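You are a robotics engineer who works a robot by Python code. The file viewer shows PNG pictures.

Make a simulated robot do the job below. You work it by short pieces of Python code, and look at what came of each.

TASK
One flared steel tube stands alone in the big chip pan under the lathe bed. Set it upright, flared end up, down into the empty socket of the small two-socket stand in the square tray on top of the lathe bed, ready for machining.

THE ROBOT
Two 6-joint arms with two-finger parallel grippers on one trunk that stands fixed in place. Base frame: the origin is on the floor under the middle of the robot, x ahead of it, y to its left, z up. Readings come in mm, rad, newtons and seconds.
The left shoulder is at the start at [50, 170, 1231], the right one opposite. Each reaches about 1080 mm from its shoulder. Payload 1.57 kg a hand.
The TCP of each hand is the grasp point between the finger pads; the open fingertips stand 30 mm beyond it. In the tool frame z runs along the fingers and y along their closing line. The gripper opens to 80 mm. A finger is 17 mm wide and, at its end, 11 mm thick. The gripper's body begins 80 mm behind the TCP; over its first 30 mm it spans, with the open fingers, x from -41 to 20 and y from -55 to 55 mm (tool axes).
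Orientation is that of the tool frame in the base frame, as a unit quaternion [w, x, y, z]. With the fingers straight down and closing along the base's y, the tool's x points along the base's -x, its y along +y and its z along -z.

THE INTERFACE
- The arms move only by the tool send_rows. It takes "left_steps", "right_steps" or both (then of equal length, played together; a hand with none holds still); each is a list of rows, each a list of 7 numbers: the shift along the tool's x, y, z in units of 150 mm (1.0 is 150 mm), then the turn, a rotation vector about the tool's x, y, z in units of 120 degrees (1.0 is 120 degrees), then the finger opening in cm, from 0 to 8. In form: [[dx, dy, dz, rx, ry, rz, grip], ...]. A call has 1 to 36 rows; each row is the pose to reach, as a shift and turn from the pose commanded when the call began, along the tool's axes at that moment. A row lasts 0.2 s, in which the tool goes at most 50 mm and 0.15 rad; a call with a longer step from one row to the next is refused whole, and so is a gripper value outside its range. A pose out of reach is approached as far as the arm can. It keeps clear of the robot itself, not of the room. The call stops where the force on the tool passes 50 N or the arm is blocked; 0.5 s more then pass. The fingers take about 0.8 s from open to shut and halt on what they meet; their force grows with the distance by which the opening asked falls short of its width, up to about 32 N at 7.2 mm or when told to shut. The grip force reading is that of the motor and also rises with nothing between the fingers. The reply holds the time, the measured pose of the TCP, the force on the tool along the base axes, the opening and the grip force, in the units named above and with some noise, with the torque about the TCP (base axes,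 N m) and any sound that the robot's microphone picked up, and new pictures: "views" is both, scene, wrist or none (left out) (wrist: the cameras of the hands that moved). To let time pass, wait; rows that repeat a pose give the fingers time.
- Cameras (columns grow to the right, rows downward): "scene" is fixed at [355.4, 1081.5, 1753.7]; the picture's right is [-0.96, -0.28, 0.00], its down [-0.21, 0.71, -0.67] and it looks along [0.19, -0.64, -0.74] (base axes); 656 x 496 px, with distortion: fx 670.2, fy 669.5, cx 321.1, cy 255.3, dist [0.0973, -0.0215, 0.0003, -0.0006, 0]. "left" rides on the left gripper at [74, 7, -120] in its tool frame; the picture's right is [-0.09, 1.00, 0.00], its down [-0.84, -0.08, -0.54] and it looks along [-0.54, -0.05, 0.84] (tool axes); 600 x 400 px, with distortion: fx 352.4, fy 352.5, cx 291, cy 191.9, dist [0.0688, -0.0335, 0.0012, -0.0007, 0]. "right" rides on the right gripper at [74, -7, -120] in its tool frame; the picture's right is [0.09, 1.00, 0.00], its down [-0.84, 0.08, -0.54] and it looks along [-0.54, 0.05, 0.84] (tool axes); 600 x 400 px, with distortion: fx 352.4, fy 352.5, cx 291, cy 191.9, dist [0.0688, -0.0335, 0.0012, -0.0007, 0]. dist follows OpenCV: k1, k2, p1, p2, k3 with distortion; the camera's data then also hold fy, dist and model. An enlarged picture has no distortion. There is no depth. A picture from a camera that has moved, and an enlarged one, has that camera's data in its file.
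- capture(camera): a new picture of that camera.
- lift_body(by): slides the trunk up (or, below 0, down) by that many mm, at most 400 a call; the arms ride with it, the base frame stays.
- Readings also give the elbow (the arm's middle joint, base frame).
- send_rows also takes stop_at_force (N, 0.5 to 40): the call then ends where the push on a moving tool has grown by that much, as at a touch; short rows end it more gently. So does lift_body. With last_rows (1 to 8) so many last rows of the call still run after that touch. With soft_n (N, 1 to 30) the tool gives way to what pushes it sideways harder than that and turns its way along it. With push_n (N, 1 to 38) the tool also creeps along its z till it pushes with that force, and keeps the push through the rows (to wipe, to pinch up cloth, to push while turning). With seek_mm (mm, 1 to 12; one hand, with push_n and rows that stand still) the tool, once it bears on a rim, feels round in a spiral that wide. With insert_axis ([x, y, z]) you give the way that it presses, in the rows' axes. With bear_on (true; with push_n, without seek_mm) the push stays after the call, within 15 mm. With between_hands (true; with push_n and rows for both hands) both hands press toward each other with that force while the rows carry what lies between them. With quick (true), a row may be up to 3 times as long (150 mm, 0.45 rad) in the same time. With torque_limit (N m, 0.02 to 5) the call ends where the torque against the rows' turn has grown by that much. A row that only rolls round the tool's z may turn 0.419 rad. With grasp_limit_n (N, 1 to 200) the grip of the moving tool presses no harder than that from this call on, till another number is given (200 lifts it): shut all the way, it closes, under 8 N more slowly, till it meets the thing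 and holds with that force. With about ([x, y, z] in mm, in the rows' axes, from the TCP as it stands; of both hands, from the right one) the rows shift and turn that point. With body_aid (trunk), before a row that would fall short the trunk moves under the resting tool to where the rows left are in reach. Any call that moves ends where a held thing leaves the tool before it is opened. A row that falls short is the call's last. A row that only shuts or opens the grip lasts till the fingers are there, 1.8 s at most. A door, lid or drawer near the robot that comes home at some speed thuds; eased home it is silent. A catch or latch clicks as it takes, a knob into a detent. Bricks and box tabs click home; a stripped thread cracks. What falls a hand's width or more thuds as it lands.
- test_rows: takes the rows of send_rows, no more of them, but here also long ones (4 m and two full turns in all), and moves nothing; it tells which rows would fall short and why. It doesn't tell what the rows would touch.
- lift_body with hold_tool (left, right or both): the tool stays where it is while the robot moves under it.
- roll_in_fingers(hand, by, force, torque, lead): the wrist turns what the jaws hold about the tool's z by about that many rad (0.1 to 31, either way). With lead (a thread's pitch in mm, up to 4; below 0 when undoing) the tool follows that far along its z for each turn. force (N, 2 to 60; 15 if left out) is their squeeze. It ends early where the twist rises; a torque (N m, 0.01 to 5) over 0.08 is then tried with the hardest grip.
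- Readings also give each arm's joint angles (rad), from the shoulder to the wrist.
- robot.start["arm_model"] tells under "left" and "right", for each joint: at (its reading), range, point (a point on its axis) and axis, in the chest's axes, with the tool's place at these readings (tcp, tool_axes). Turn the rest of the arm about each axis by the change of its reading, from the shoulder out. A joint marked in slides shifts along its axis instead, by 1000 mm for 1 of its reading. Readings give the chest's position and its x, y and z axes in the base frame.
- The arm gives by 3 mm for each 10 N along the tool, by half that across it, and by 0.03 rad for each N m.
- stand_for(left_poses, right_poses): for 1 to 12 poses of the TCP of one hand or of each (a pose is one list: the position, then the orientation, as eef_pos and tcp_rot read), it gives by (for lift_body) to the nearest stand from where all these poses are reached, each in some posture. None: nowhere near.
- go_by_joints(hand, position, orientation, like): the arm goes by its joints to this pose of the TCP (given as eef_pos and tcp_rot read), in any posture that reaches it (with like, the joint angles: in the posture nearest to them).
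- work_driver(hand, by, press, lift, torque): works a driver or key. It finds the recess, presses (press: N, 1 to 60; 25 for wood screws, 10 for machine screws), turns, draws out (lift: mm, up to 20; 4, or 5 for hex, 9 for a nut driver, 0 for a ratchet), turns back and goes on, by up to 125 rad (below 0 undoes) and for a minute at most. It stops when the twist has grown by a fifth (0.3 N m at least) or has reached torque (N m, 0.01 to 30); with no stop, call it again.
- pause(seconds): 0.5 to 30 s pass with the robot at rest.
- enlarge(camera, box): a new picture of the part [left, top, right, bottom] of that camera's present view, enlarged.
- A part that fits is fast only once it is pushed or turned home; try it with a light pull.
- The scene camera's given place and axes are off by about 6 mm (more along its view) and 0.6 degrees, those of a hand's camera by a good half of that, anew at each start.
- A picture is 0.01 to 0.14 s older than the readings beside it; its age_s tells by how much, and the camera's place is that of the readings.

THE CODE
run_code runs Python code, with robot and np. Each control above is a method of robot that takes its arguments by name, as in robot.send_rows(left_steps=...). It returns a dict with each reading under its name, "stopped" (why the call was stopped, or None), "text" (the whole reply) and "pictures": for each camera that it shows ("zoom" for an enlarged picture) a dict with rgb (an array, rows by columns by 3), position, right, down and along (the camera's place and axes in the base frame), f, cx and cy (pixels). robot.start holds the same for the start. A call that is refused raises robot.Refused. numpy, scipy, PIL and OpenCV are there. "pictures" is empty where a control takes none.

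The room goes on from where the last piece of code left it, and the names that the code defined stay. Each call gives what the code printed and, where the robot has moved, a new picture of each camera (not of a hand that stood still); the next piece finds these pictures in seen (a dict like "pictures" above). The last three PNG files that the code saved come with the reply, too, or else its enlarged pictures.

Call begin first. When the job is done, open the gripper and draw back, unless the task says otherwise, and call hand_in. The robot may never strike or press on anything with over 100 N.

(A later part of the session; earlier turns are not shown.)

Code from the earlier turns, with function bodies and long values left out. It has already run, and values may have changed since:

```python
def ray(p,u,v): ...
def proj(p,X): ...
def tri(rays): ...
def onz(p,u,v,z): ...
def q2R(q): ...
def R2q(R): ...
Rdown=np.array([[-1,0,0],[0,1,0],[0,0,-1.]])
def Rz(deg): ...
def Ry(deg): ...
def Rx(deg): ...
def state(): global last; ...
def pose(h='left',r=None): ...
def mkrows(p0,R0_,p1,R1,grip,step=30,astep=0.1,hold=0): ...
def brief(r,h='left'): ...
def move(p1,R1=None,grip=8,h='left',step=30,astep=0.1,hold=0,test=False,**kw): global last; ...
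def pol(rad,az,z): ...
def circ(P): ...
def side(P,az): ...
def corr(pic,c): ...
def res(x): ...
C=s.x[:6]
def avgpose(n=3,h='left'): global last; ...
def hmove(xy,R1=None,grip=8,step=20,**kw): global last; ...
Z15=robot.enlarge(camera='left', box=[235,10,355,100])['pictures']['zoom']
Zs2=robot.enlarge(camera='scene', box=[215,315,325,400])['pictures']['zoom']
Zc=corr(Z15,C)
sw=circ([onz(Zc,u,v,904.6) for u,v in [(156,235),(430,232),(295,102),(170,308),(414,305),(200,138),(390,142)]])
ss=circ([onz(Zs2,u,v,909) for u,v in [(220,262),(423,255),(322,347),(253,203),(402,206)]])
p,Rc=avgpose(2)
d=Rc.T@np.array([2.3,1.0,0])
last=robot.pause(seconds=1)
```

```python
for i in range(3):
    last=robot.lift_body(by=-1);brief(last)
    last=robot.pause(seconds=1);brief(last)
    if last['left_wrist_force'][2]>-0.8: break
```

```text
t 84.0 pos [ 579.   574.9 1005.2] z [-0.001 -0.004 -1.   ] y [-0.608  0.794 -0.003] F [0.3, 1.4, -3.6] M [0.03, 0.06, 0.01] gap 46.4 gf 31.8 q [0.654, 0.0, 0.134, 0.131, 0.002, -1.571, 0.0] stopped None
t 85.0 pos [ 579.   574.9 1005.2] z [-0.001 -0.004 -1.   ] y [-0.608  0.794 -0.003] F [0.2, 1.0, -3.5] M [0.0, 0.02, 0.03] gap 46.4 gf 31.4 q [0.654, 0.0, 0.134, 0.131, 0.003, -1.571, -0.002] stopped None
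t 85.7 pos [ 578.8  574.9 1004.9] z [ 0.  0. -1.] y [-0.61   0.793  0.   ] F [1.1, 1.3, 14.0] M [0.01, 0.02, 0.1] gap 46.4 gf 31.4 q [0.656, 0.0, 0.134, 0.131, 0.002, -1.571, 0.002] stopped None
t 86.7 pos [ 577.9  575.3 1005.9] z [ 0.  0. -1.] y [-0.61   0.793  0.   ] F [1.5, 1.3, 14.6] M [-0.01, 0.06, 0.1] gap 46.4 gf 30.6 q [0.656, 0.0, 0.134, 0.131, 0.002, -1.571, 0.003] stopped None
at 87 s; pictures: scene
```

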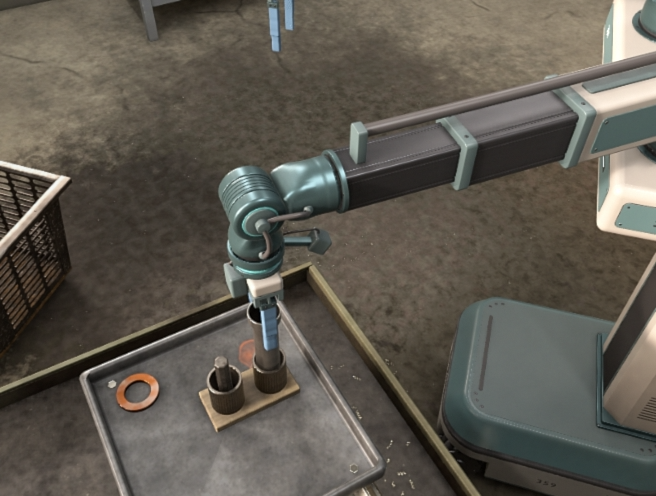

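```python
rows=[[0,0,0,0,0,0,g] for g in (3.9,4.3,4.7,5.1,5.5,6.2,7,8,8)]
last=robot.send_rows(left_steps=rows);brief(last)
last=robot.pause(seconds=1);brief(last)
print(last['text'])
Z18=robot.enlarge(camera='left', box=[170,30,420,260])['pictures']['zoom']
```

```text
t 89.7 pos [ 579.2  574.8 1006.1] z [ 0.001 -0.002 -1.   ] y [-0.613  0.79  -0.002] F [0.3, 0.5, -0.5] M [0.01, 0.02, -0.04] gap 79.9 gf 0.1 q [0.656, 0.0, 0.134, 0.131, 0.003, -1.569, 0.005] stopped None
t 90.7 pos [ 579.2  575.2 1006.1] z [ 0.001 -0.002 -1.   ] y [-0.613  0.79  -0.002] F [-0.1, -0.2, 0.2] M [-0.04, -0.02, 0.02] gap 79.9 gf 0.0 q [0.656, 0.0, 0.134, 0.131, 0.003, -1.569, 0.005] stopped None
t: 90.7
left_eef_pos: [579.2, 575.2, 1006.1]
left_tcp_rot: [0.0, -0.324, 0.946, -0.001]
left_wrist_force: [-0.1, -0.2, 0.2]
left_mean force: [0.08, -0.04, -0.18]
left_moment: [-0.04, -0.02, 0.02]
left_finger_gap: 79.9
left_grip_force: 0.0
left_joint angles: [0.656, 0.0, 0.134, 0.131, 0.003, -1.569, 0.005]
left_elbow: [497.6, 513.3, 1227.7]
right_eef_pos: [796.2, -168.5, 1005.8]
right_tcp_rot: [-0.001, 0.001, 1.0, 0.0]
right_wrist_force: [0.2, 0.2, 0.3]
right_mean force: [0.19, -0.05, 0.18]
right_moment: [-0.01, 0.03, -0.03]
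right_finger_gap: 80.0
right_grip_force: 0.1
right_joint angles: [0.0, 0.0, 0.152, 0.194, 0.0, -1.571, 0.0]
right_elbow: [694.5, -171.0, 1225.6]
trunk travel left (down, up): [-732.0, 238.0]
chest position: [1.2, 1.0, 1226.3]
chest axes: [[1.0, 0.0, -0.0015], [0.0, 1.0, -0.0006], [0.0015, 0.0006, 1.0]]
at 91 s; pictures: scene, left, 139_zoom.png
```

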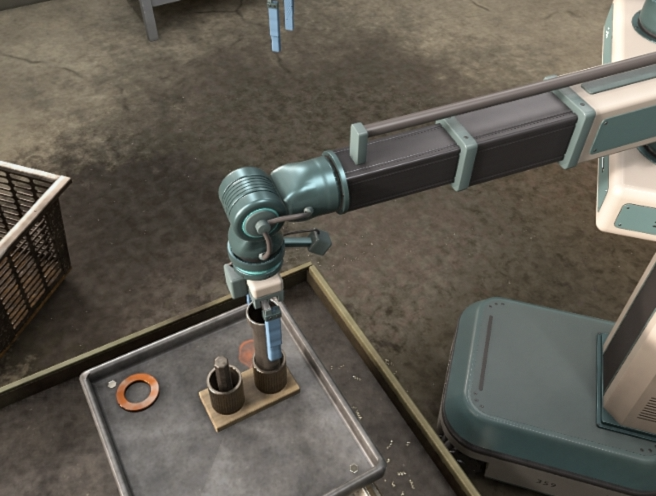

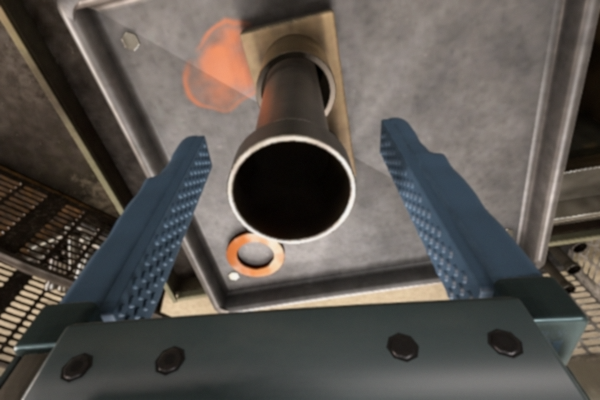

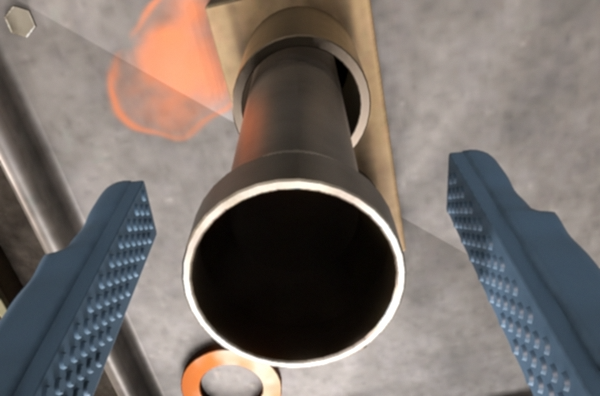

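```python
last=robot.lift_body(by=60,stop_at_force=4);brief(last)
last=robot.lift_body(by=90);brief(last)
Z19=robot.enlarge(camera='left', box=[200,0,400,150])['pictures']['zoom']
r=hmove(pol(680,12,0)[:2],Rz(12)@Rdown,grip=8,step=25)
last=robot.pause(seconds=2)
Zs5=robot.enlarge(camera='scene', box=[160,260,320,440])['pictures']['zoom']
```

```text
t 94.9 pos [ 578.   575.5 1064.9] z [ 0.001 -0.002 -1.   ] y [-0.613  0.79  -0.002] F [-0.1, -0.3, 0.5] M [0.01, -0.02, -0.01] gap 79.9 gf 0.1 q [0.656, 0.0, 0.134, 0.131, 0.003, -1.569, 0.005] stopped None
t 96.5 pos [ 579.7  576.3 1155.8] z [ 0.001 -0.002 -1.   ] y [-0.613  0.79  -0.002] F [-0.6, -0.1, -0.1] M [-0.03, 0.01, -0.03] gap 79.9 gf 0.0 q [0.656, 0.0, 0.134, 0.131, 0.003, -1.569, 0.005] stopped None
t 101.0 pos [ 714.1  310.8 1155.1] z [-0.002  0.002 -1.   ] y [-0.207  0.978  0.002] F [-0.4, -0.6, 0.1] M [-0.03, 0.0, 0.03] gap 79.9 gf 0.0 q [0.208, 0.0, 0.14, 0.136, -0.003, -1.571, 0.002] stopped None
at 103 s; pictures: scene, right, left, 143_zoom.png, 149_zoom.png
```

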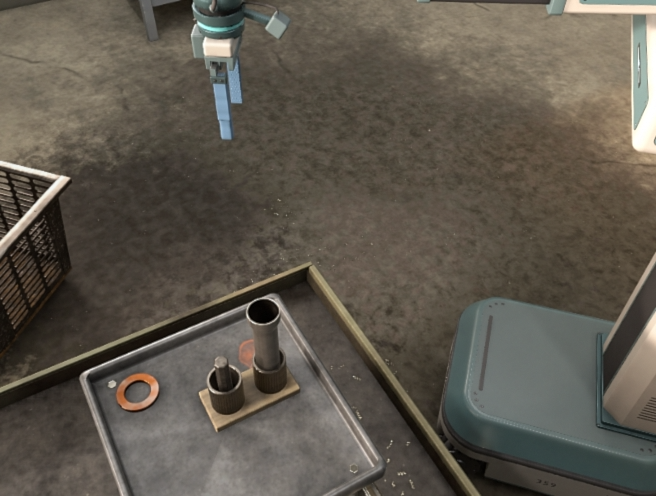

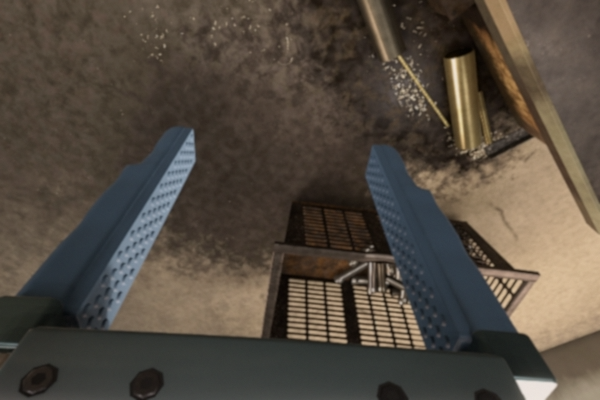

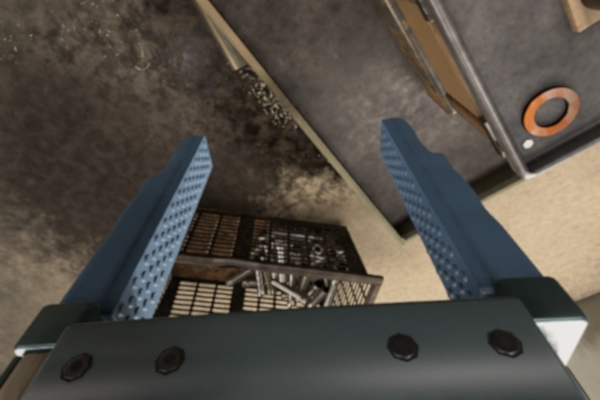

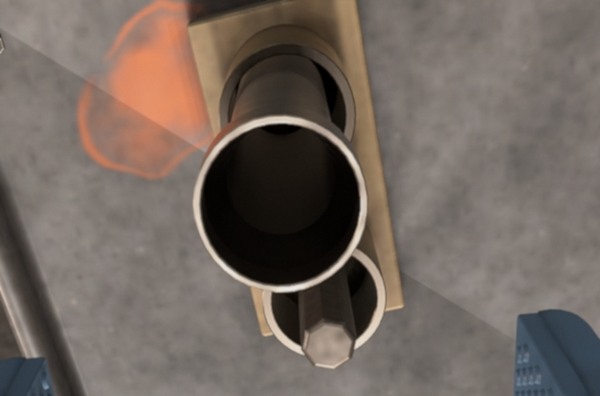

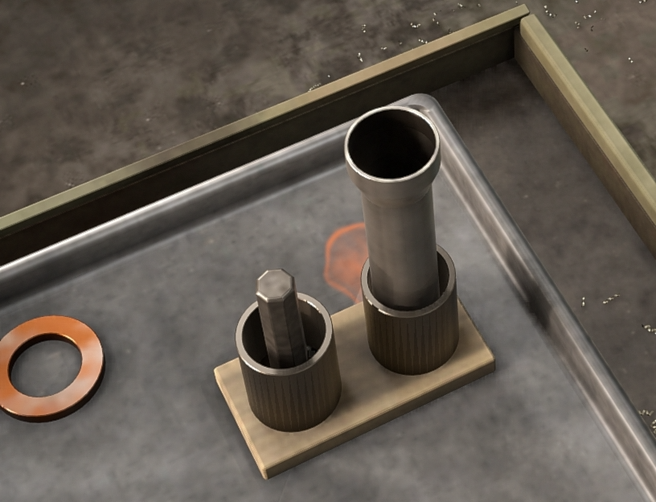

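Request:
hand_in()

```text
Handed in.
```

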